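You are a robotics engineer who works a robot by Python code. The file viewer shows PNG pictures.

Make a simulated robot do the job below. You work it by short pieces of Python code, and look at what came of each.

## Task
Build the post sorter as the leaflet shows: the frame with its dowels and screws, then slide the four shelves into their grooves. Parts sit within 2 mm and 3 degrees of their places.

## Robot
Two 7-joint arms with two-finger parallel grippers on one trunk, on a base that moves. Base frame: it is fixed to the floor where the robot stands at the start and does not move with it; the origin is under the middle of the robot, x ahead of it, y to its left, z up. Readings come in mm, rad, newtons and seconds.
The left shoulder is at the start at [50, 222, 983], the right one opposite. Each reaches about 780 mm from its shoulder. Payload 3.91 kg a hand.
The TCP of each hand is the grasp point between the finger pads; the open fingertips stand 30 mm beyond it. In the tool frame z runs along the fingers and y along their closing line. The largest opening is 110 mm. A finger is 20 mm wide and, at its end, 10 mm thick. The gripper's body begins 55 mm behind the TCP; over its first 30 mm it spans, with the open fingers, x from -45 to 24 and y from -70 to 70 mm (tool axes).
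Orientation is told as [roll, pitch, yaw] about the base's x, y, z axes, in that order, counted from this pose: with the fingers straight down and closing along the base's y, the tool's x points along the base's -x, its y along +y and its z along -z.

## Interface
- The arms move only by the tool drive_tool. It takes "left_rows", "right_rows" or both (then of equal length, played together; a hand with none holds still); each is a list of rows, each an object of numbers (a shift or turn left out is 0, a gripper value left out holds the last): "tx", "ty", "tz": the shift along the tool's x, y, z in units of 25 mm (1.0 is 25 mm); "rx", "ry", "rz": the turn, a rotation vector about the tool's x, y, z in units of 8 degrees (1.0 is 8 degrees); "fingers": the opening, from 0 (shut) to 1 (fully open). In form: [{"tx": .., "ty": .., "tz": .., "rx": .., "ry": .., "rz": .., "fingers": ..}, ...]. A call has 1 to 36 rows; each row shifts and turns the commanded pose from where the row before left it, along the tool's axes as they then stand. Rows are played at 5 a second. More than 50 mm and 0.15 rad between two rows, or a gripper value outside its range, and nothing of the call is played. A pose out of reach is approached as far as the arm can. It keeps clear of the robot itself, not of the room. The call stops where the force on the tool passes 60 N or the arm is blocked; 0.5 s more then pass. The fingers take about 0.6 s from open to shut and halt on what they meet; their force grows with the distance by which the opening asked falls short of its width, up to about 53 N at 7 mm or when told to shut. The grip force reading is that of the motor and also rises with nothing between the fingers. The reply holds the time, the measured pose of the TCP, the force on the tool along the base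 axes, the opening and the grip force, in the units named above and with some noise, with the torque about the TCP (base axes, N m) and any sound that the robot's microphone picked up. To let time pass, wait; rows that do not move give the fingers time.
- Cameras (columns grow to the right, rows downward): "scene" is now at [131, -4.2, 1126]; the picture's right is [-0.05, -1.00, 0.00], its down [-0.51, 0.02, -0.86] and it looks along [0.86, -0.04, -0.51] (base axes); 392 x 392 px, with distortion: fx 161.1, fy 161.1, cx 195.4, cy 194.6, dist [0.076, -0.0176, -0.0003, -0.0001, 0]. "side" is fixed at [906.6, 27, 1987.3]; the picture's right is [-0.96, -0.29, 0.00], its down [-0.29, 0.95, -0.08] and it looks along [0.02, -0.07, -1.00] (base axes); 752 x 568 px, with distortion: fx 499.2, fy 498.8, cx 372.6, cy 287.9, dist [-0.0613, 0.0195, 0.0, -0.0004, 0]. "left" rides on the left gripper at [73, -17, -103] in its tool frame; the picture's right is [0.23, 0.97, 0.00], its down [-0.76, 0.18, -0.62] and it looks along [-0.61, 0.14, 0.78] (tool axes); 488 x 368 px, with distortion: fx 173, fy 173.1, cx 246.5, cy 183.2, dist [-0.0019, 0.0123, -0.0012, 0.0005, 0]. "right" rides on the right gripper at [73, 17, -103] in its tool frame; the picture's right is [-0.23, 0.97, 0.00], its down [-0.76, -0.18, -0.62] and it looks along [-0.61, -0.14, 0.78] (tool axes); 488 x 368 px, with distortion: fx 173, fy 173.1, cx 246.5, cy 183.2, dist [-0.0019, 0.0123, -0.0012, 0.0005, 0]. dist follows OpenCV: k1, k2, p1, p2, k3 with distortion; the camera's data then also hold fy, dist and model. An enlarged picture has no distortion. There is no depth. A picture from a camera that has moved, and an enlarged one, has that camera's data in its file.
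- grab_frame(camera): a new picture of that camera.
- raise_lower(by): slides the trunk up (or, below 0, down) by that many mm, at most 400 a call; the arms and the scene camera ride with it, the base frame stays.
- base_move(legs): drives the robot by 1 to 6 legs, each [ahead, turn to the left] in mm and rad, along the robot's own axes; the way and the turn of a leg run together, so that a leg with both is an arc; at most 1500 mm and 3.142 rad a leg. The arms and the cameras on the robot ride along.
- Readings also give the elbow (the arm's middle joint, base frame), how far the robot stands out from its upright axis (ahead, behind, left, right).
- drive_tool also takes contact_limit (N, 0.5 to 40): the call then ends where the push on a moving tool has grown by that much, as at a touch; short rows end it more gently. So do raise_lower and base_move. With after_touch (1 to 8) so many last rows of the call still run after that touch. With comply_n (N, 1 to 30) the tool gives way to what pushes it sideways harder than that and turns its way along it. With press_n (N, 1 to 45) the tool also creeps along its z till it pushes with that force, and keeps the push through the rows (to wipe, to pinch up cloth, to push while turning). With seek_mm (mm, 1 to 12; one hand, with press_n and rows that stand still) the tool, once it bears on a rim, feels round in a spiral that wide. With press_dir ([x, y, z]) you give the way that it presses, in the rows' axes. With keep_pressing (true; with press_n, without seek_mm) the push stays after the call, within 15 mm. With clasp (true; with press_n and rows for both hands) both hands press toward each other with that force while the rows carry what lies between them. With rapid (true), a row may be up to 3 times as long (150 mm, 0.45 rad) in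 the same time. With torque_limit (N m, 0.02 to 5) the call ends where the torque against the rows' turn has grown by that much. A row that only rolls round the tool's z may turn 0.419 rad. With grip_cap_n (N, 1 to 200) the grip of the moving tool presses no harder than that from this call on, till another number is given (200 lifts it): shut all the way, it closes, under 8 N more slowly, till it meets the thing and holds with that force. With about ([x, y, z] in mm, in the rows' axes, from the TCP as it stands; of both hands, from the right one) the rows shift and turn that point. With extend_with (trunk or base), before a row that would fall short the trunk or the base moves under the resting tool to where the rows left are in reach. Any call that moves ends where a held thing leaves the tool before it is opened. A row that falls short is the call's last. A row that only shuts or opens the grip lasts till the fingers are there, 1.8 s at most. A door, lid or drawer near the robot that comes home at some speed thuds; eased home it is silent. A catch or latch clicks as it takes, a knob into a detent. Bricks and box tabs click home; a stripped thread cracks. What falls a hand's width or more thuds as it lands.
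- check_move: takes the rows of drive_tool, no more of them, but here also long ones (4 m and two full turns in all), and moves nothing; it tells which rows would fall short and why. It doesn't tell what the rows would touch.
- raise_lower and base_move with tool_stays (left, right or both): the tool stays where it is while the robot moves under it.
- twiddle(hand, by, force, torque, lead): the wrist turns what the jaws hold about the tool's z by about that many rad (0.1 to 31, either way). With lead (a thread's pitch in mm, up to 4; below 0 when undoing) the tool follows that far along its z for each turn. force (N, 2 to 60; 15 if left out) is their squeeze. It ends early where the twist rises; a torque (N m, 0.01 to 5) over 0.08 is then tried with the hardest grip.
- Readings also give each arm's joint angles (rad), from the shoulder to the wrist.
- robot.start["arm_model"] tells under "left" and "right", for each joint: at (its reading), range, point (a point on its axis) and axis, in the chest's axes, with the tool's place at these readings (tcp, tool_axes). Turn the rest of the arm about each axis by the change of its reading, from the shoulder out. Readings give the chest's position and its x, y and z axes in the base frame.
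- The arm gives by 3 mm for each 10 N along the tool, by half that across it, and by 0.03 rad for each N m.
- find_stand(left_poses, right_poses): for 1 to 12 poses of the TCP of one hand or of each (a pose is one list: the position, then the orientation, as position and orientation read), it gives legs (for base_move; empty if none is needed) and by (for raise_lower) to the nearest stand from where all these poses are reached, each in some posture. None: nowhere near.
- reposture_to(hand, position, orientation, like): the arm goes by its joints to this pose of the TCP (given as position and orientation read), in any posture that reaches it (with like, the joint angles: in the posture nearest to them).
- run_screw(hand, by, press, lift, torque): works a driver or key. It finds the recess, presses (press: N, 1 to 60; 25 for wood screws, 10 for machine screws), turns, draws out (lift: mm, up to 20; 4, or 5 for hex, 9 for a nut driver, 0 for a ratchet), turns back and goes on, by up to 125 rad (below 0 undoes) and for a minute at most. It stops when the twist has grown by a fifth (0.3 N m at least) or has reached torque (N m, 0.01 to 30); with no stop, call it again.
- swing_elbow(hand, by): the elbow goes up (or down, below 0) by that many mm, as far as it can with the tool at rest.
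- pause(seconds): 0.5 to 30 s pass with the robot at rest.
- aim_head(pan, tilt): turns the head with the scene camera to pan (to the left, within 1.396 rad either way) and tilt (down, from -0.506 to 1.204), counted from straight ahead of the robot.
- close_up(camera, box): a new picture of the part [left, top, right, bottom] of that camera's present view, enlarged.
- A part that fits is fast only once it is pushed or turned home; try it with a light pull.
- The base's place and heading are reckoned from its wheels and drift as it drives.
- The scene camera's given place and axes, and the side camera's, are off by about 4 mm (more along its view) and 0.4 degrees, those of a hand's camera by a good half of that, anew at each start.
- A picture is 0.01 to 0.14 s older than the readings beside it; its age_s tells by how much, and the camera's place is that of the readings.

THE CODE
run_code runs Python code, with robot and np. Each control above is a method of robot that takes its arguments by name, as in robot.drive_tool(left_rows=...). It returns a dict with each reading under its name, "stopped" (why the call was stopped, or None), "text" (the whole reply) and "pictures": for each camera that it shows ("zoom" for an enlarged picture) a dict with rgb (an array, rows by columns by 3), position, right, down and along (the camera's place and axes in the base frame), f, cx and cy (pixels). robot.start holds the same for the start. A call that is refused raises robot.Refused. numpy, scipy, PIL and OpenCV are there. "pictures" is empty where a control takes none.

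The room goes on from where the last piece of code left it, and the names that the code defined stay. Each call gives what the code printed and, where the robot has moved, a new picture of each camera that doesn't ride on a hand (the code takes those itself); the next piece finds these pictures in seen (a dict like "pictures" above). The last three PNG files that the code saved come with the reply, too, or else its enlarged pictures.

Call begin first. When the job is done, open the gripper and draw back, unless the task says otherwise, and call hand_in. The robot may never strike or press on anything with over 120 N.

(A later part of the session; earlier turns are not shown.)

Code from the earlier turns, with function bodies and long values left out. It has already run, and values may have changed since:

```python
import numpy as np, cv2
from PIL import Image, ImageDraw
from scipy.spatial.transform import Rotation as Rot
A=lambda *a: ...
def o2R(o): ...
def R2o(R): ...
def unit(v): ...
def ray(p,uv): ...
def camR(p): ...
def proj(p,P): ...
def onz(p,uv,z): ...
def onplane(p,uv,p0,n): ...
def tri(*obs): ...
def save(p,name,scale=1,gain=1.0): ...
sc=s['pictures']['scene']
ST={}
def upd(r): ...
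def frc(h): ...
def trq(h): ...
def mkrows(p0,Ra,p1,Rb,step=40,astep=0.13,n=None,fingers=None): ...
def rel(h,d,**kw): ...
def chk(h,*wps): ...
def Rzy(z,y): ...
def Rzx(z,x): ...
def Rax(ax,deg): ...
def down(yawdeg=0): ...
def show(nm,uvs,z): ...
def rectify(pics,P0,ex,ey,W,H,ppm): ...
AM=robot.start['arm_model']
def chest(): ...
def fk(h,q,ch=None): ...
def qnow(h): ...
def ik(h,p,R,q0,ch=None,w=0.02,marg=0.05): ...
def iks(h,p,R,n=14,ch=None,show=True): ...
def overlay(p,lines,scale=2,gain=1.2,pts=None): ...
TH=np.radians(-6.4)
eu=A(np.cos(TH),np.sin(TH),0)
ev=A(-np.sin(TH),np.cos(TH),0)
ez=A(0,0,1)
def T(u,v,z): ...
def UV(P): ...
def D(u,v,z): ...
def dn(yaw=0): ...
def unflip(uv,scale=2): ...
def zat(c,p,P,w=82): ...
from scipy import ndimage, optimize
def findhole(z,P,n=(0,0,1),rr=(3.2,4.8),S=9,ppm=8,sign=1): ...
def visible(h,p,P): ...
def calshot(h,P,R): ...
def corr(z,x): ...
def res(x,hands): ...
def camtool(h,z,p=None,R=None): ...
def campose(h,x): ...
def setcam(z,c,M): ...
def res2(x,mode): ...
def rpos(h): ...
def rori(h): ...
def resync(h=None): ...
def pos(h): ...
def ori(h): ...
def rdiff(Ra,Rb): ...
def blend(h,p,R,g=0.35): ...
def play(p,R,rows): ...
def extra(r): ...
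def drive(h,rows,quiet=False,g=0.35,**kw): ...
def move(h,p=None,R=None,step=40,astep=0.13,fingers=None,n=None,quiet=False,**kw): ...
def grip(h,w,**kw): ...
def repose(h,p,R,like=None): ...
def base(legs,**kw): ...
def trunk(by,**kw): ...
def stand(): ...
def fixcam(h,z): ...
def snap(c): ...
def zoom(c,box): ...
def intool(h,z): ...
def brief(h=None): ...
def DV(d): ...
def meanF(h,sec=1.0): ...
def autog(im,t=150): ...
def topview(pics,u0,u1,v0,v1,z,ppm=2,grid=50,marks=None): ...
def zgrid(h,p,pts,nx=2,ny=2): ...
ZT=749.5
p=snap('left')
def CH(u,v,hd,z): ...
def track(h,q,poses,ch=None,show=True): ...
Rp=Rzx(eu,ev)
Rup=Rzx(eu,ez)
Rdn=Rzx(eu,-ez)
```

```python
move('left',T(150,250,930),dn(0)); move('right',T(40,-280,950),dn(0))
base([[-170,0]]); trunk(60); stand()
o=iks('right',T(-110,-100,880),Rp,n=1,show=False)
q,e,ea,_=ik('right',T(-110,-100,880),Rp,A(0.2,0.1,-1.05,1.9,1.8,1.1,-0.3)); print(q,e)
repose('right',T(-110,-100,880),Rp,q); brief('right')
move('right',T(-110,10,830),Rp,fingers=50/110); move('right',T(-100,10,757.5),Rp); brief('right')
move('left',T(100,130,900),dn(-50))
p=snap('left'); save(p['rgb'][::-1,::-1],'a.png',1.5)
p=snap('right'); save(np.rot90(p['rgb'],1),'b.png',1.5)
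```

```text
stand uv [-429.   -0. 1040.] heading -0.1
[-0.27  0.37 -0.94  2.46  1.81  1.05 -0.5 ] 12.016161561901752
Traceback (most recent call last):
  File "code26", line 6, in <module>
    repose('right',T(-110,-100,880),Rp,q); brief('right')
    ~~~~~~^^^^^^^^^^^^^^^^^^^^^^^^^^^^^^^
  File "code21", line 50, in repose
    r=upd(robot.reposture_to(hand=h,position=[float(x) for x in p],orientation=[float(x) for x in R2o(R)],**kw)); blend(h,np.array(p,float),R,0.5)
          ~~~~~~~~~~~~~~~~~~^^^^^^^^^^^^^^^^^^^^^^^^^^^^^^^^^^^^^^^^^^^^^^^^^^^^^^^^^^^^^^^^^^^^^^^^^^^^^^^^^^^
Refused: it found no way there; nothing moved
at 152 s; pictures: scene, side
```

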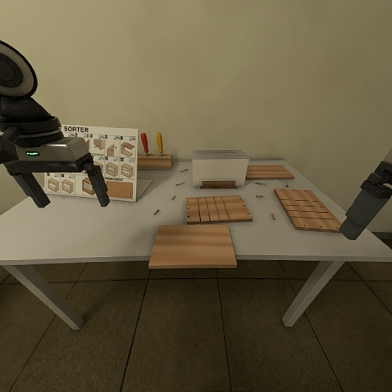

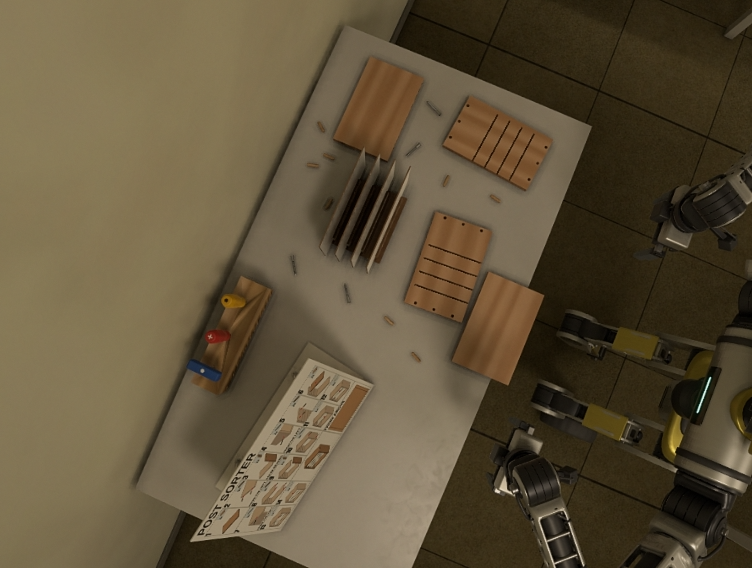

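```python
q,e,ea,pts=ik('right',T(0,-80,890),Rp,A(0.2,0.1,-1.05,1.9,1.8,1.1,-0.3)); print(q,e,UV(pts[3]))
repose('right',T(0,-80,890),Rp,q); brief('right')
chk('right',(T(-85,10,830),Rp),(T(-85,10,757.5),Rp),(T(-30,10,757.5),Rp))
```

```text
[ 0.11  0.27 -0.82  2.28  2.23  1.09 -0.65] 0.004862118767372619 [-334.15 -289.11  752.58]
right uvz [  0.5 -78.7 889.6] z-> [1.0, -0.005, -0.001] F [ 0.4  0.3 -0.2] T [ 0.02 -0.04 -0.01] w 109.8 g 0.0 q [ 0.83  0.56 -1.5   2.28  2.44  1.64 -0.14]
every row is in reach
at 157 s; pictures: scene, side
```

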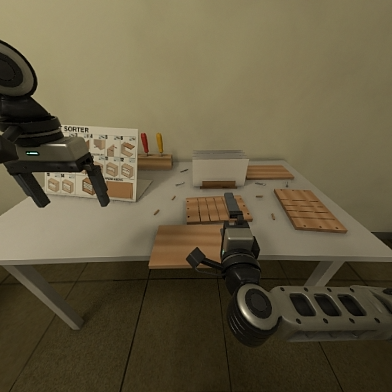

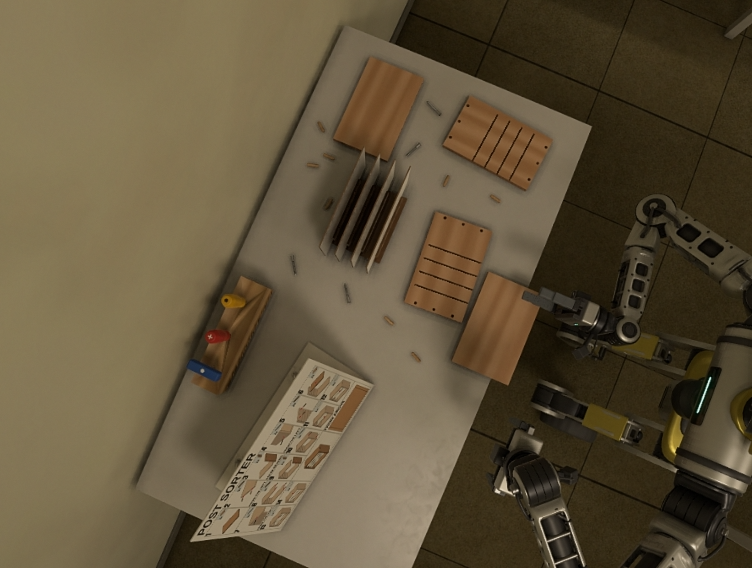

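```python
move('right',T(-85,10,850),Rp,fingers=50/110); move('right',T(-85,10,757.5),Rp); brief('right')
move('left',T(40,190,900),Rax(eu,-15)@dn(-70)); brief('left')
pl=snap('left'); topview([pl],-120,200,-160,260,765.5,2).save('a.png')
p=snap('right'); 
box=[T(-38,130,765.5),T(-38,-110,765.5),T(-38,-110,749.5),T(-38,130,749.5),T(-38,130,765.5)]
overlay(p,[(box,'red','')],scale=1.6).transpose(Image.ROTATE_90).save('b.png')
```

```text
right uvz [-84.7  10.4 757.5] z-> [1.0, 0.002, 0.003] F [ 0.5 -0.6  0.3] T [ 0.02 -0.01 -0.01] w 50.4 g 0.1 q [ 0.38  0.25 -1.6   1.87  1.94  1.61 -0.03]
left uvz [ 40.7 189.9 901.6] z-> [-0.006, -0.263, -0.965] F [-0.1 -0.1  0.6] T [ 0.04  0.03 -0.01] w 109.8 g 0.0 q [ 1.88  0.85 -1.84  1.67  1.97 -1.33 -0.46]
at 162 s; pictures: scene, side, a.png, b.png
```

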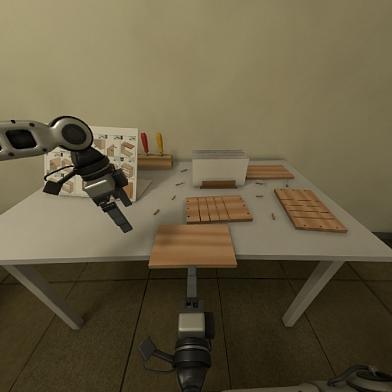

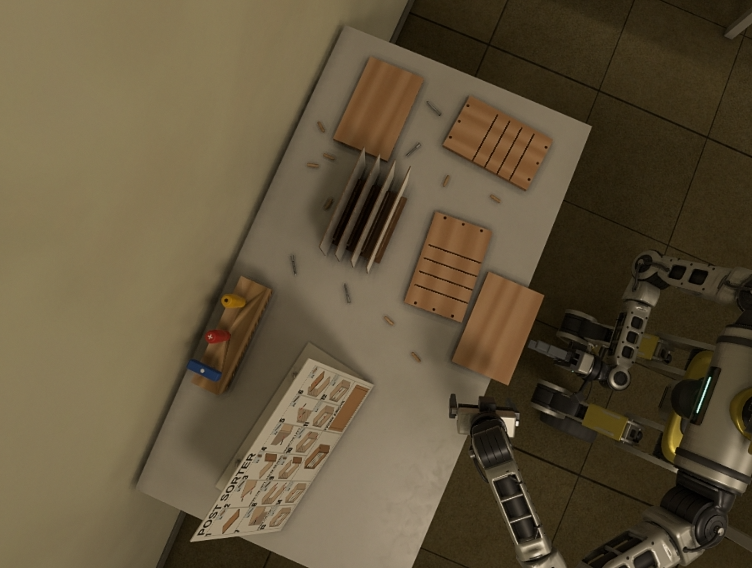

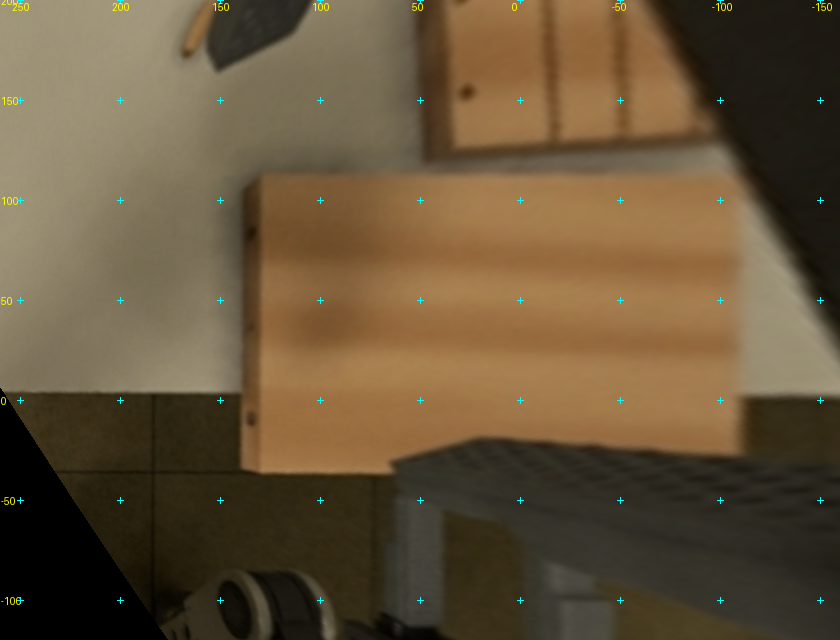

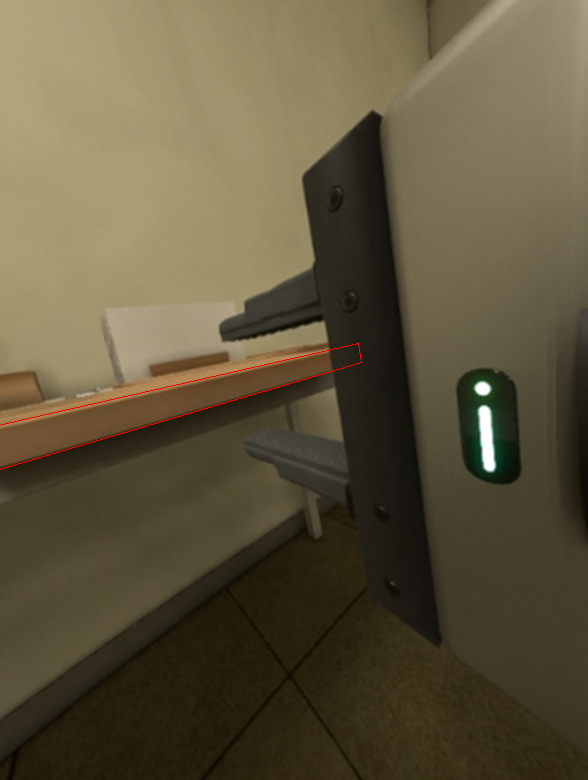

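```python
move('right',T(-32,10,757.5),Rp,step=10,contact_limit=5)
grip('right',0); brief('right')
move('right',T(-50,10,758),Rp,step=5); brief('right')
grip('right',40); move('right',T(-31,10,757.5),Rp,step=5,contact_limit=5)
grip('right',0); brief('right')
move('right',T(-31,10,790),Rp,step=8); print(meanF('right')); brief('right')
pl=snap('left'); zs=zgrid('left',pl,[T(u,v,790) for u in (-65,105) for v in (-20,140)],2,1)
topview([pl]+zs,-120,200,-160,200,798,2).save('a.png')
```

```text
right uvz [-31.7   8.3 758.9] z-> [1.0, 0.003, 0.001] F [-1.   0.5 -0.2] T [-0.04  0.11  0.04] w 14.8 g 52.7 q [ 0.46  0.25 -1.52  1.79  2.04  1.5   0.01]
right uvz [-50.2  10.7 757.4] z-> [1.0, 0.006, -0.002] F [-0.9  0.1 -0.4] T [-0.05  0.06 -0.02] w 14.8 g 53.0 q [ 0.43  0.25 -1.54  1.82  2.01  1.53 -0.01]
right uvz [-31.2   9.7 757.6] z-> [1.0, -0.001, 0.0] F [-0.   0.3 -0.5] T [-0.01 -0.01 -0.01] w 14.9 g 52.7 q [ 0.46  0.24 -1.51  1.78  2.04  1.51  0.01]
[-0.17 -0.03 -3.45]
right uvz [-31.   11.1 791. ] z-> [1.0, -0.006, 0.002] F [ 0.  -0.1 -4.2] T [-0.01  0.18  0.01] w 14.9 g 53.2 q [ 0.49  0.25 -1.5   1.89  2.08  1.54 -0.09]
at 171 s; pictures: scene, side, a.png
```

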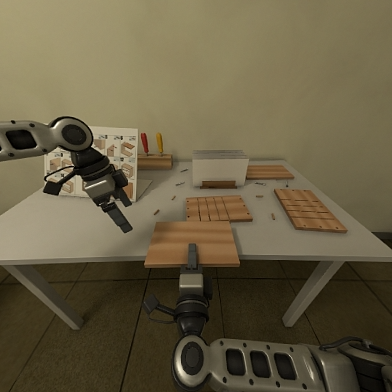

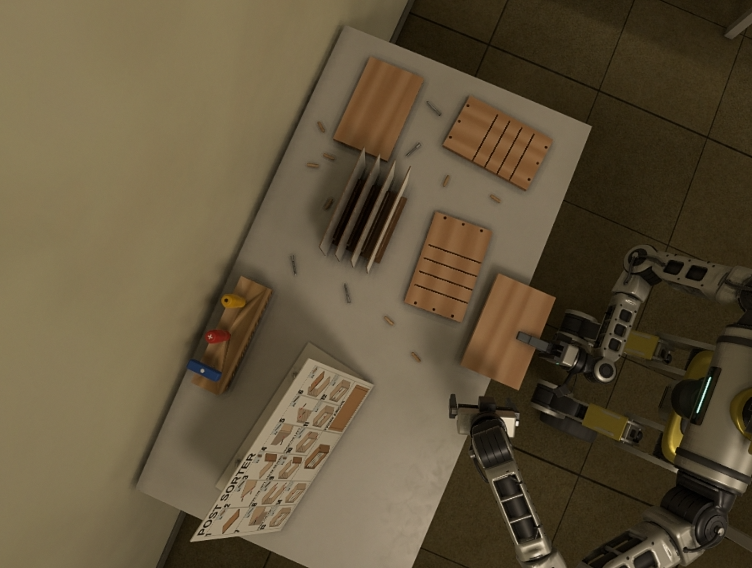

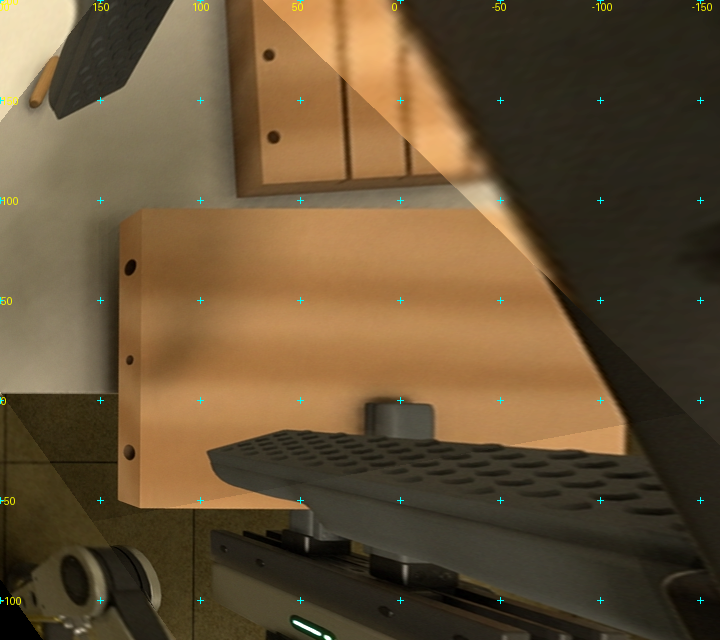

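```python
move('left',T(150,260,930),dn(0))
move('right',T(-10,-60,900),Rp); move('right',T(0,-80,900),Rup); brief('right')
def findpart(pics,uv,kind='dowel',S=40,ppm=6,zc=None):
    z=ZT+4 if zc is None else zc
    im=rectify(pics,T(uv[0]+S,uv[1]+S,z),-ev,-eu,2*S,2*S,ppm); f=cv2.GaussianBlur(im,(0,0),0.8).astype(float)
    s_=(f[...,0]-f[...,2])/(f.sum(2)+10); bg=np.median(s_); hi=np.percentile(s_,99)
    m=s_>(bg+hi)/2
    lab,n=ndimage.label(ndimage.binary_opening(m,iterations=2)); best=None
    for i in range(1,n+1):
        yy,xx=np.nonzero(lab==i); a=len(xx)/ppm**2
        if 120<a<500:
            d=np.hypot(xx.mean()-S*ppm,yy.mean()-S*ppm)
            if best is None or d<best[0]: best=(d,xx,yy)
    if best is None: return None,None,None,Image.fromarray(autog(im))
    _,xx,yy=best; P=np.c_[uv[0]+S-yy/ppm,uv[1]+S-xx/ppm]; c=P.mean(0); w,V=np.linalg.eigh(np.cov((P-c).T)); d=V[:,1]*np.sign(V[0,1])
    t=(P-c)@d; s2=(P-c)@V[:,0]
    o=Image.fromarray(autog(im)); dr=ImageDraw.Draw(o); dr.line([((uv[1]+S-q[1])*ppm,(uv[0]+S-q[0])*ppm) for q in (c-15*d,c+15*d)],fill='blue')
    return c,np.degrees(np.arctan2(d[1],d[0])),(np.ptp(t).round(1),np.ptp(s2).round(1)),o
move('left',T(230,150,860),dn(0)); brief('left')
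p=snap('left'); ims=[]
for uv in [(193,156),(288,100)]:
    z=zat('left',p,T(*uv,ZT+4),110); c,a,sz,o=findpart([p,z],uv); print(c,a,sz); ims.append(np.array(o))
save(np.hstack(ims),'a.png')
```

```text
right uvz [  0.3 -79.3 900.3] z-> [1.0, -0.003, 0.001] F [ 0.1  0.  -4.8] T [-0.02  0.19 -0.01] w 14.9 g 53.2 q [ 0.28  0.37 -0.95  2.3   2.27  1.26  1.  ]
  !err left [-19.82  33.62  20.6 ] 0.007
left uvz [206.6 181.2 880.6] z-> [0.002, -0.006, -1.0] F [ 0.1  0.8 -0.6] T [-0.02 -0.04  0.  ] w 109.8 g 0.1 q [ 1.66  0.02 -1.95  0.17  1.96 -1.59  0.15]
[197.11 154.12] -25.765583767200354 (np.float64(31.4), np.float64(8.1))
[293.38  97.54] -19.067324033937332 (np.float64(34.2), np.float64(9.0))
at 179 s; pictures: scene, side, a.png
```

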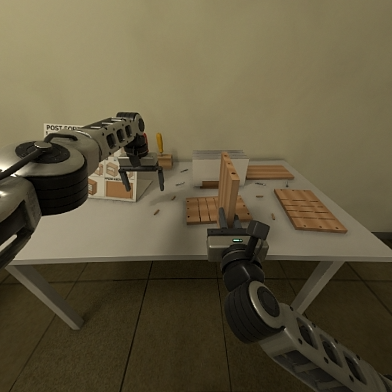

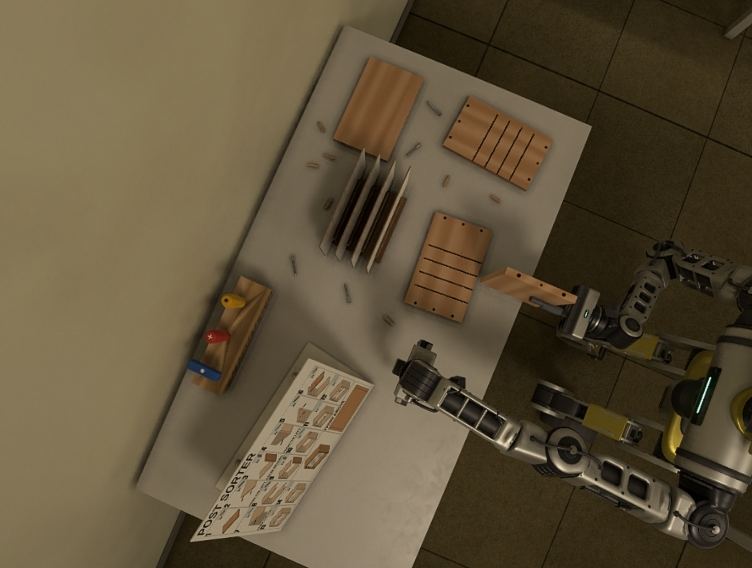

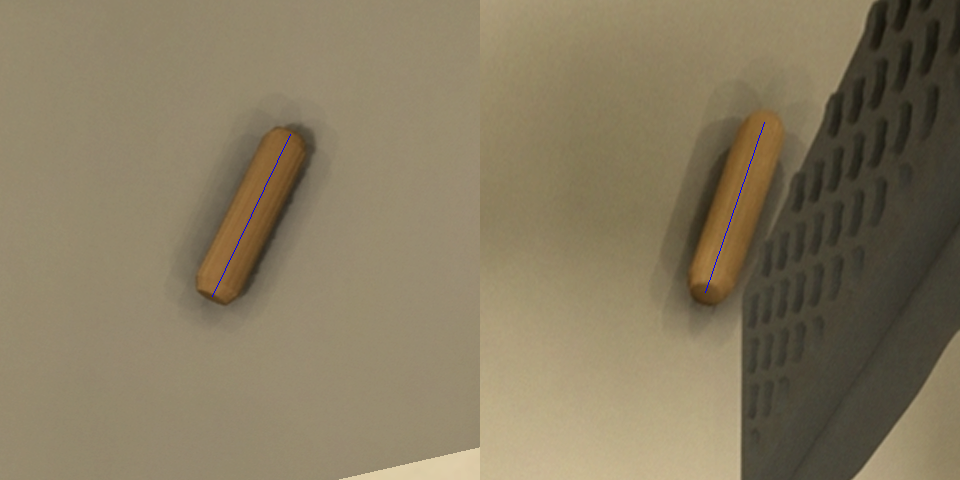

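```python
move('right',T(0,-80,950),Rup); move('left',T(100,180,920),dn(0))
base([[110,0]]); trunk(-40); stand(); brief()
def touch(h,dirn,dist,lim=3,step=1.5,quiet=True):
    r=move(h,pos(h)+unit(dirn)*dist,step=step,contact_limit=lim,quiet=True)
    if not r['stopped'] and not quiet: print('no touch')
    return bool(r['stopped'])
def Rpick(yaw,tilt=0): return dn(yaw)@Rax([0,1,0],-tilt)
def locate(h,uv,S=40):
    p=snap(h); z=zat(h,p,T(*uv,ZT+4),120); return findpart([p,z],uv,S=S)
def pick_dowel(h,uv,yaw,off=12,tilt=0,w=34):
    # hand camera on the trailing side; the dowel leads along tool -x
    d=lambda a:D(np.cos(np.radians(a)),np.sin(np.radians(a)),0)
    R=Rpick(yaw,tilt); move(h,T(*uv,ZT+45)-d(yaw)*off-R[:,2]*30,R,fingers=60/110)
    c,a,sz,o=locate(h,uv); print('dowel',c,a,sz)
    a=a+180*round((yaw-a)/180)
    R=Rpick(a,tilt); tip=T(*c,ZT)-d(a)*off+ez*10*abs(np.sin(np.radians(tilt)))
    move(h,tip+ez*14-R[:,2]*30,R,fingers=w/110)
    c2,a2,sz,o=locate(h,c,S=25); print('dowel',c2,a2,sz)
    if c2 is not None and np.linalg.norm(c2-c)<4 and abs(sz[0]-31)<3.5:
        tip=tip+D(*(c2-c),0)
    move(h,tip+ez*5-R[:,2]*30,R)
    ok=touch(h,-ez,9,lim=2.5); print('touch',ok,UV(pos(h)))
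    rel(h,ez*0.6); grip(h,0); print('w',ST[h+'_grip_width'],'F',frc(h))
    rel(h,ez*40,step=15); print('w',ST[h+'_grip_width'])
    return o
def inhand(h,P=(0,0,26),w=82):
    p=intool(h,snap(h)); return intool(h,zat(h,p,np.array(P,float),w))
def cyl(c0,c1,r,cam):
    # outline of a cylinder: two rims and the axis
    c0=np.array(c0,float);c1=np.array(c1,float);d=unit(c1-c0);a=unit(np.cross(d,c0-cam));b=np.cross(d,a);t=np.linspace(0,2*np.pi,25)
    return [([c+r*(a*np.cos(x)+b*np.sin(x)) for x in t],'lime','') for c in(c0,c1)]+[([c0+s_*r*a,c1+s_*r*a],'lime','') for s_ in(-1,1)]
o=pick_dowel('left',(197,154),-25.8)
z=inhand('left',(-12,0,26)); overlay(z,cyl((3,0,26.6),(-27,0,26.6),4,z['position']),scale=1.5,gain=1.8).transpose(Image.ROTATE_180).save('a.png')
```

```text
stand uv [-319.   -3.  998.] heading -0.4
left uvz [208.9 176.9 879.5] z-> [-0.004, 0.001, -1.0] F [-0.9 -0.1  0.2] T [ 0.02 -0.04 -0.02] w 109.8 g 0.1 q [ 1.96  0.53 -1.98  1.33  1.95 -1.46  0.71]
right uvz [109.3 -81.6 910. ] z-> [1.0, -0.006, -0.001] F [-1.5  0.1 -3.7] T [0.02 0.22 0.01] w 14.9 g 53.4 q [ 0.37  0.3  -0.91  2.38  2.4   1.36  0.85]
dowel [195.91 152.77] -25.799151330990423 (np.float64(32.7), np.float64(8.3))
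dowel [195.96 153.44] -25.48870615303186 (np.float64(33.3), np.float64(8.3))
touch True [183.87 158.22 780.1 ]
w 5.8 F [0.1 0.2 0.5]
w 5.8
at 191 s; pictures: scene, side, a.png
```

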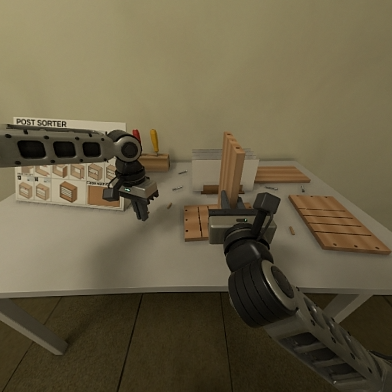

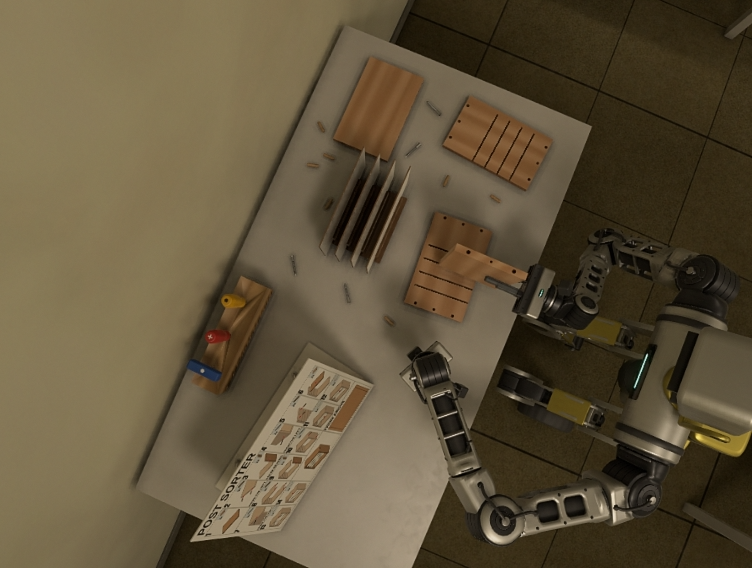

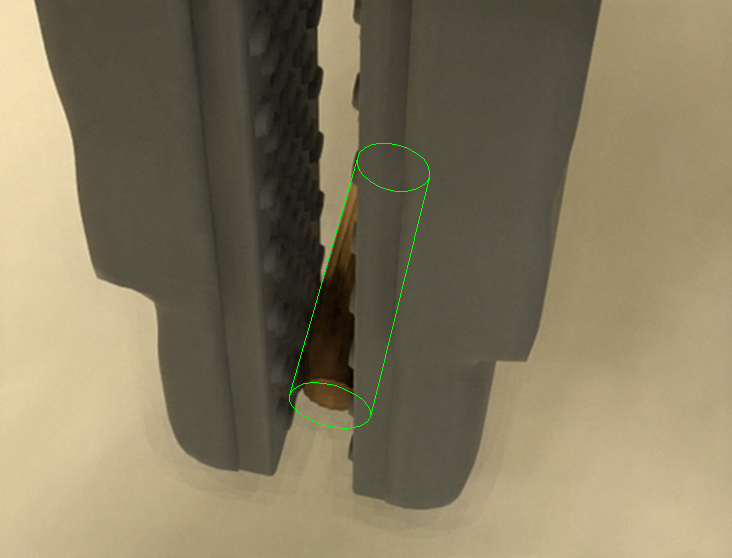

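```python
move('left',T(150,300,950),dn(-30))
move('right',T(36,80,900),Rup); move('right',T(36,80,875),Rup); print(touch('right',-ez,12,lim=4)); print(meanF('right')); brief('right')
rel('right',-ez*1.0); print(meanF('right'))
def held(h,q): return pos(h)+np.array(q,float)@ori(h).T
HB=held('right',[(120,0,52-48),(120,0,52),(120,0,52+48)]); print(UV(HB))
Rh=Rzx(D(0.34,-0.94,0),ez)
Rv=Rh@Rax([0,1,0],-45); print(DV(Rv[:,2]),DV(Rv[:,0]))
track('left',qnow('left'),[(T(100,250,1080),dn(-30)),(T(88,130,1040),Rv),(T(40,110,1030),Rh)])
iks('left',T(40,110,1030),Rh)
```

```text
True
[ 0.17 -0.29 -3.61]
right uvz [ 36.1  79.6 870.2] z-> [1.0, -0.005, 0.004] F [ 0.4  0.2 -4.2] T [0.02 0.22 0.  ] w 14.9 g 52.9 q [ 0.42 -0.11 -1.38  2.    2.    1.62  1.  ]
[-0.84 -0.31  2.69]
[[ 39.75  79.55 988.97]
 [ 87.75  79.42 989.04]
 [135.75  79.28 989.11]]
[ 0.24 -0.66 -0.71] [ 0.24 -0.66  0.71]
   q [ 2.4   0.77 -1.86  1.48  2.13 -1.93  0.2 ] err 0.0 marg 0.08 (j6) elbow [-111.  414. 1160.]
   q [ 2.03  1.06 -1.5   1.96  2.16 -1.15  2.89] err 0.0 marg 0.11 (j7) elbow [-122.  469. 1071.]
   q [ 0.76  1.31 -0.55  2.38  2.33 -0.38  2.46] err 0.0 marg 0.14 (j4) elbow [-196.  505.  946.]
q [ 0.83  1.34 -0.63  2.38  2.4  -0.36  2.39] margin 0.14 elbow [435. 461. 955.]
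q [ 1.23  1.41 -1.07  2.38 -0.45  0.3  -1.02] margin 0.14 elbow [431. 466. 984.]
q [ 0.67  1.27 -0.44  2.38 -0.91  0.42 -0.6 ] margin 0.14 elbow [439. 456. 932.]
q [ 2.42  1.38 -2.33  2.38 -2.81 -0.29  1.39] margin 0.05 elbow [ 423.  465. 1041.]
at 199 s; pictures: scene, side
```

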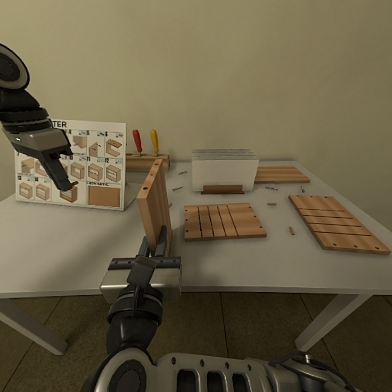

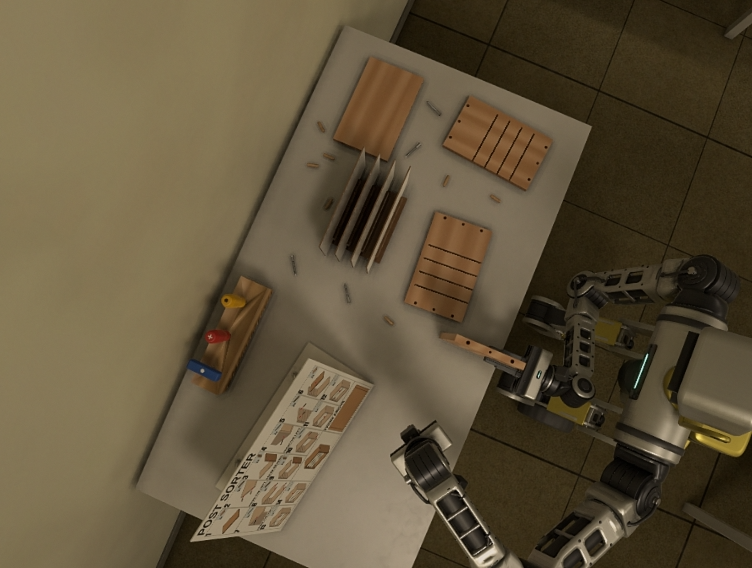

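```python
Rh=Rzx(-ev,ez); Rv=Rh@Rax([0,1,0],-40)
o=iks('left',T(88,260,1060),Rh)
o2=iks('left',T(88,130,1040),Rv)
```

```text
q [ 1.2   1.33 -0.92  1.64 -0.15  1.31 -1.26] margin 0.70 elbow [450. 458. 977.]
q [ 0.87  1.21 -0.45  1.64 -0.33  1.35 -1.1 ] margin 0.66 elbow [462. 447. 938.]
q [ 0.73  0.94 -0.05  1.64  2.5  -1.48  2.29] margin 0.36 elbow [492. 407. 878.]
q [-0.38  2.18  0.08  1.64 -2.53 -1.47  1.22] margin 0.33 elbow [ 442.  417. 1149.]
q [ 1.76  1.   -1.25  1.79 -0.81  1.31 -0.66] margin 0.69 elbow [ 532.  403. 1036.]
q [ 1.8   1.   -1.3   1.79  2.35 -1.3   2.47] margin 0.51 elbow [ 529.  404. 1041.]
q [-0.59  2.24  0.84  1.79 -0.26  1.07 -1.1 ] margin 0.32 elbow [ 479.  392. 1153.]
at 199 s; pictures: none, as the robot has not moved
```

```python
move('left',T(60,330,1030),dn(-30))
q,e,ea,_=ik('left',T(70,300,1090),Rv,A(1.76,1.,-1.25,1.79,-0.81,1.31,-0.66)); print(q,e)
repose('left',T(70,300,1090),Rv,q); brief('left')
move('left',T(88,75,1050),Rv); brief('left')
def holes(h,Ps,n=(0,0,1),rr=(3.2,4.8),S=7,w=82):
    p=snap(h); out=[];ims=[];obs=[]
    for P in Ps:
        z=zat(h,p,P,w); Y,r,sco,im=findhole(z,P,n,rr,S); out.append(Y); ims.append(autog(im)); obs.append((z,proj(z,Y))); print('  hole',UV(Y),'r %.2f sc %.2f'%(r,sco))
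    return np.array(out),np.hstack(ims),obs
Y1,im1,ob1=holes('left',HB[[0,2]])
move('left',T(88,150,1025),Rh); brief('left')
Y2,im2,ob2=holes('left',HB[[0,2]])
for a,b in zip(ob1,ob2): X,e=tri(a,b); print(UV(X),e)
save(np.hstack([im1,im2]),'a.png')
sc=snap('scene'); z=zat('scene',sc,held('left',(-12,0,26)),66); overlay(z,cyl(held('left',(2,0,26.3)),held('left',(-28,0,26.3)),4,z['position']),scale=1.5,gain=1.3).save('b.png')
```

```text
[ 2.    1.24 -1.4   1.48 -0.63  1.75 -0.94] 0.003067307385193858
Traceback (most recent call last):
  File "code34", line 4, in <module>
    repose('left',T(70,300,1090),Rv,q); brief('left')
    ~~~~~~^^^^^^^^^^^^^^^^^^^^^^^^^^^^
  File "code21", line 50, in repose
    r=upd(robot.reposture_to(hand=h,position=[float(x) for x in p],orientation=[float(x) for x in R2o(R)],**kw)); blend(h,np.array(p,float),R,0.5)
          ~~~~~~~~~~~~~~~~~~^^^^^^^^^^^^^^^^^^^^^^^^^^^^^^^^^^^^^^^^^^^^^^^^^^^^^^^^^^^^^^^^^^^^^^^^^^^^^^^^^^^
Refused: it found no way there; nothing moved
at 200 s; pictures: scene, side
```

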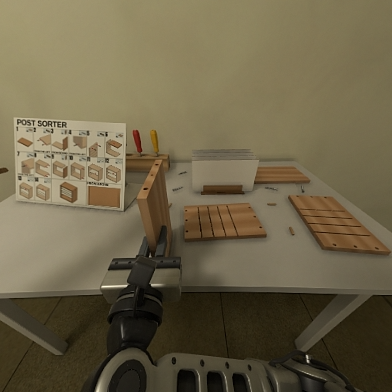

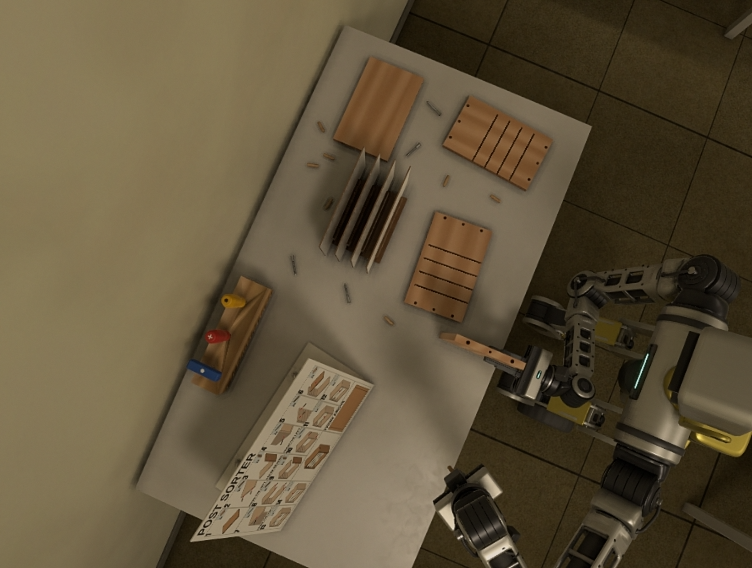

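```python
chk('left',(T(80,300,1030),dn(30)),(T(80,280,1040),dn(80)),(T(88,200,1060),Rv),(T(88,75,1050),Rv),(T(88,150,1025),Rh),(T(136,106,1020),Rh),(T(40,106,1020),Rh))
move('left',T(80,300,1030),dn(30)); move('left',T(80,280,1040),dn(80)); move('left',T(88,200,1060),Rv)
move('left',T(88,75,1050),Rv); brief('left')
def holes(h,Ps,n=(0,0,1),rr=(3.2,4.8),S=7,w=82):
    p=snap(h); out=[];ims=[];obs=[]
    for P in Ps:
        z=zat(h,p,P,w); Y,r,sco,im=findhole(z,P,n,rr,S); out.append(Y); ims.append(autog(im)); obs.append((z,proj(z,Y))); print('  hole',UV(Y),'r %.2f sc %.2f'%(r,sco))
    return np.array(out),np.hstack(ims),obs
Y1,im1,ob1=holes('left',HB[[0,2]])
move('left',T(88,150,1025),Rh); brief('left')
Y2,im2,ob2=holes('left',HB[[0,2]])
for a,b in zip(ob1,ob2): X,e=tri(a,b); print(UV(X),e)
save(np.hstack([im1,im2]),'a.png')
upd(robot.aim_head(pan=0.2,tilt=0.4))
sc=snap('scene'); z=zat('scene',sc,held('left',(-12,0,26)),66); overlay(z,cyl(held('left',(2,0,26.3)),held('left',(-28,0,26.3)),4,z['position']),scale=1.5,gain=1.3).save('b.png')
```

```text
every row is in reach
left uvz [  87.6   74.7 1050.6] z-> [-0.002, -0.768, -0.641] F [ 0.2  0.  -1. ] T [0.01 0.01 0.02] w 5.8 g 53.0 q [ 2.19  0.87 -1.79  1.78  2.58 -1.06  2.39]
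  hole [ 38.64  80.41 988.97] r 2.99 sc 0.38
  hole [136.26  80.53 989.11] r 3.97 sc 1.00
left uvz [  87.5  151.  1025.3] z-> [-0.0, -1.0, -0.002] F [-0.4  0.2  0.3] T [-0.01 -0.03  0.01] w 5.8 g 53.7 q [ 1.15  1.19 -0.94  1.88  2.87 -0.96  1.89]
  hole [ 39.97  78.66 988.97] r 3.95 sc 1.00
  hole [136.63  78.7  989.11] r 3.97 sc 1.00
[ 39.92  80.52 990.33] [0.75, 0.75]
[136.16  80.7  990.37] [0.11, 0.11]
at 210 s; pictures: scene, side, a.png, b.png
```

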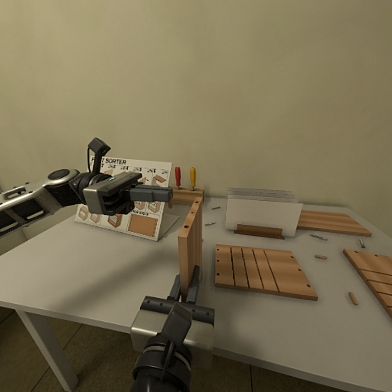

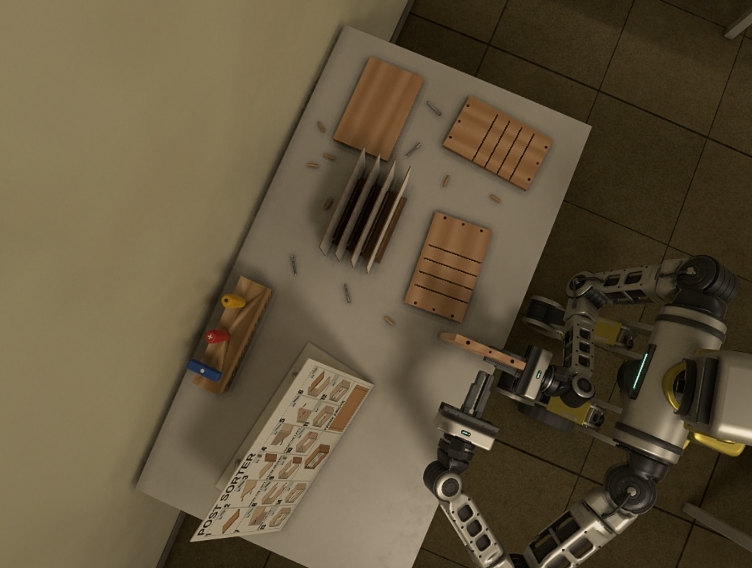

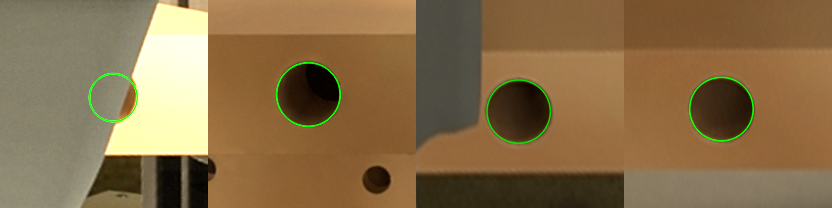

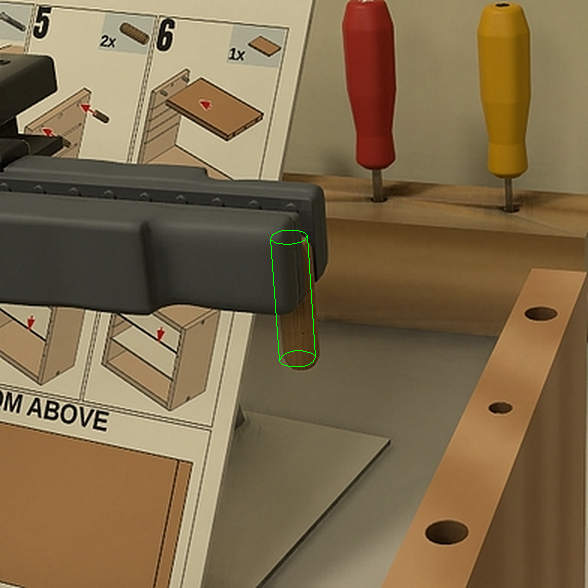

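```python
TIP=A(-28,0,26.3)
def tipto(h,P,R,tip,**kw): return move(h,np.array(P)-R@tip,R,**kw)
Hf=T(136.2,80.6,990.3)
tipto('left',Hf+ez*8+ev*25,Rh,TIP); tipto('left',Hf+ez*4,Rh,TIP,step=10)
sc=snap('scene'); z0=zat('scene',sc,Hf,66)
print(touch('left',-ez,16,lim=4,step=1.0)); print('tip',UV(held('left',TIP)),meanF('left'),meanF('right',0.5)); 
z1=zat('scene',sc,Hf,66); save(np.hstack([z0['rgb'],z1['rgb']]),'a.png',1.3,1.3)
```

```text
True
tip [136.16  79.21 985.79] [-2.39  0.13 -0.31] [1.53 0.6  1.38]
at 216 s; pictures: scene, side, a.png
```

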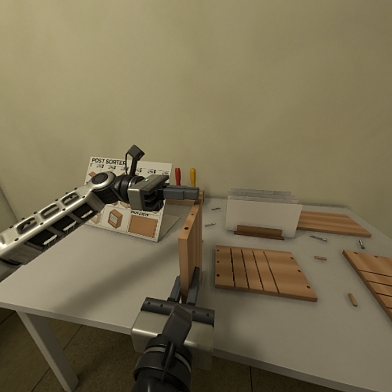

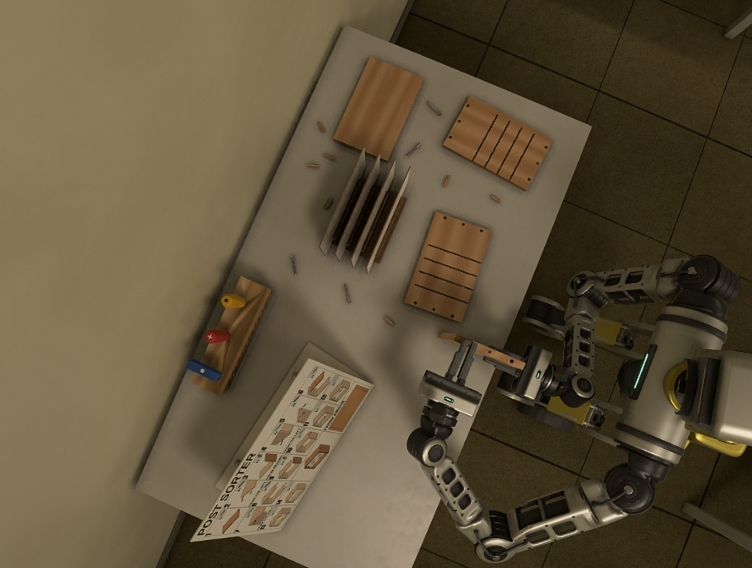

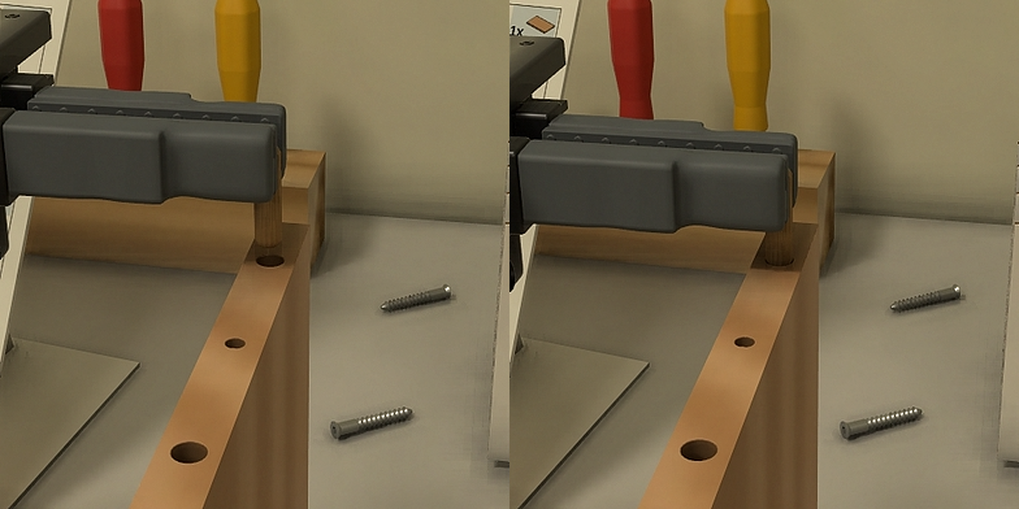

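```python
def raw(h,d,n=1,R=None,**kw):
    # shift of the commanded pose, whatever the measured one is
    R=rori(h) if R is None else R; t=R.T@np.array(d,float)/25/n
    r=upd(robot.drive_tool(**{h+'_rows':[dict(tx=float(t[0]),ty=float(t[1]),tz=float(t[2]))]*n},**kw)); resync(h)
    if r['stopped'] or extra(r): print('  >',r['stopped'],extra(r))
    return r
raw('left',-eu*0.4,R=Rh)
for i in range(7):
    raw('left',-ez*2,2,Rh); F=meanF('left',0.5); d=990.3-held('left',TIP)[2]; print('depth %.1f'%d,F,DV(trq('left')))
    if F[2]>25 or d>14: break
z1=zat('scene',sc,Hf,66); save(z1,'a.png',1.3,1.3)
```

```text
depth 5.8 [ 0.18 -0.33  1.76] [-0.04  0.03  0.  ]
depth 6.6 [0.19 0.35 4.09] [-0.02 -0.02 -0.03]
depth 8.1 [0.53 0.22 6.51] [-0.06  0.    0.01]
depth 8.4 [ 0.57 -0.33  9.32] [-0.14  0.    0.  ]
depth 9.6 [ 1.   -0.5  10.56] [-0.13  0.02  0.04]
depth 10.9 [ 1.05 -0.67 11.21] [-0.18  0.01  0.03]
depth 11.4 [ 0.58 -0.23 13.21] [-0.21  0.03  0.04]
at 224 s; pictures: scene, side, a.png
```

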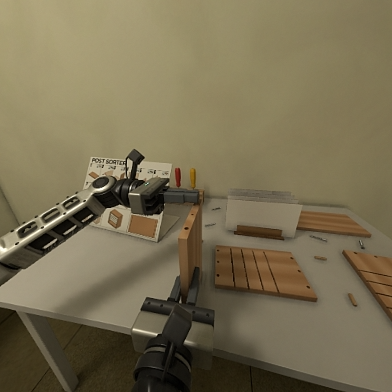

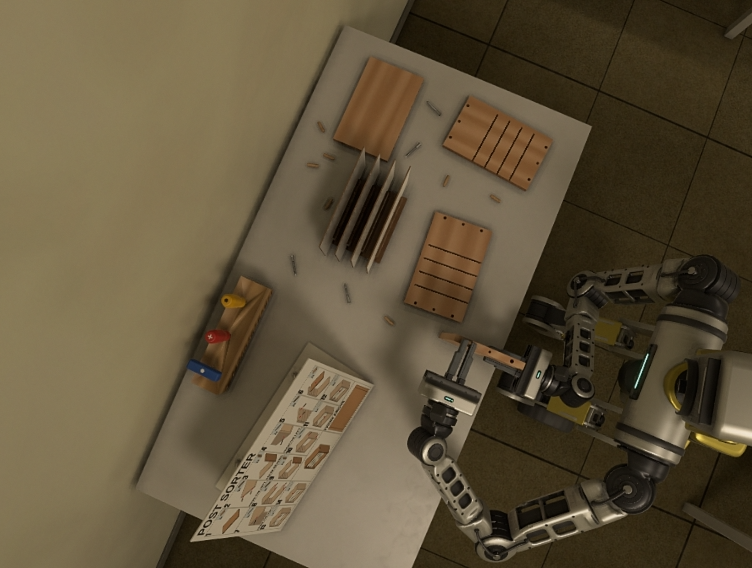

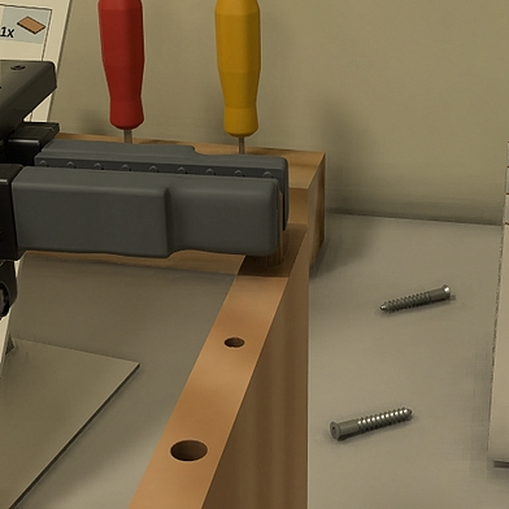

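```python
def unload(h,R=None,target=0,tol=1.0,k=0.4,n=4,axes=(0,0,1)):
    for i in range(n):
        F=meanF(h,0.5)-A(0,0,target); F=F*np.array(axes)
        if np.linalg.norm(F)<tol: break
        raw(h,D(*np.clip(F*k,-8,8)),2,R)
    return F
def press(h,N,dirn=None,n=5,**kw):
    k={} if dirn is None else {'press_dir':[float(x) for x in dirn]}
    r=upd(robot.drive_tool(**{h+'_rows':[{}]*n},press_n=N,**k,**kw)); resync(h)
    print('press',UV(rpos(h)).round(1),'F',DV(r.get(h+'_mean force',frc(h))).round(1),r['stopped'],extra(r)); return r
print(unload('left',Rh))
grip('left',24); resync('left'); rel('left',ez*25); grip('left',0); resync('left')
SIDE=A(-10,0,23)
tipto('left',Hf+ez*23,Rh,SIDE); touch('left',-ez,10,lim=3); print('top at',held('left',SIDE)[2]-990.3)
r=press('left',25,[-1,0,0],n=10); print('top at',held('left',SIDE)[2]-990.3,meanF('left',0.5))
z1=zat('scene',sc,Hf,66); save(z1,'a.png',1.3,1.3)
```

```text
[-0.   -0.   -0.02]
top at 22.06477208464935
press [ 136.3  106.1 1016.4] F [ 2.4 -1.1 19.2] None []
top at 16.815476337020755 [ 2.73 -0.93 24.21]
at 233 s; pictures: scene, side, a.png
```

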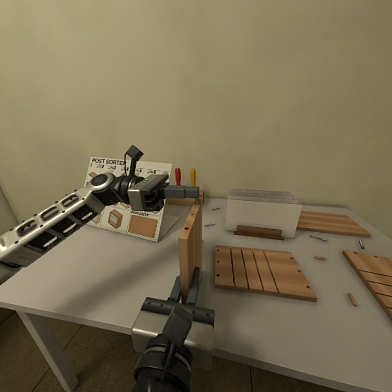

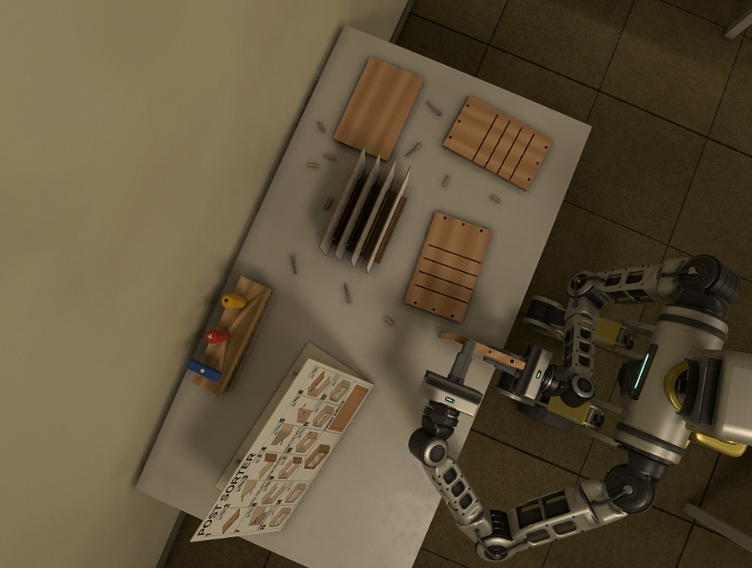

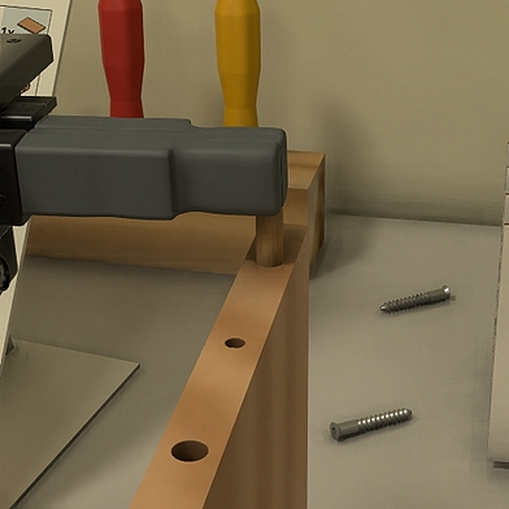

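```python
for N in (32,39,45):
    r=press('left',N,[-1,0,0],n=15); print(N,'top at',held('left',SIDE)[2]-990.3,meanF('left',0.5),DV(rori('left')[:,2]))
z1=zat('scene',sc,Hf,66); save(z1,'a.png',1.3,1.3); brief()
```

```text
press [ 136.8  105.4 1011.6] F [ 3.4 -0.9 30.2] None []
32 top at 12.23956714099711 [ 3.37 -0.95 31.94] [ 0.01 -1.    0.04]
press [ 136.2  106.  1009.8] F [ 3.8 -1.2 37.6] None []
39 top at 10.683412144155568 [ 3.7  -1.53 40.1 ] [ 0.01 -1.    0.05]
press [ 136.4  106.2 1007. ] F [ 4.1 -1.7 44. ] None []
45 top at 8.06846408031447 [ 4.32 -1.52 44.7 ] [ 0.01 -1.    0.06]
left uvz [ 136.4  106.3 1007. ] z-> [0.014, -0.998, 0.059] F [ 4.3 -2.1 44.7] T [-1.17 -0.04  0.06] w 0.4 g 40.5 q [ 0.93  0.85 -0.68  1.72  2.55 -0.98  2.01]
right uvz [ 37.   79.3 869.9] z-> [1.0, 0.001, 0.001] F [ 3.7  2.  -0.1] T [0.05 0.34 0.11] w 14.9 g 52.9 q [ 0.42 -0.11 -1.38  2.    2.01  1.61  1.  ]
at 244 s; pictures: scene, side, a.png
```

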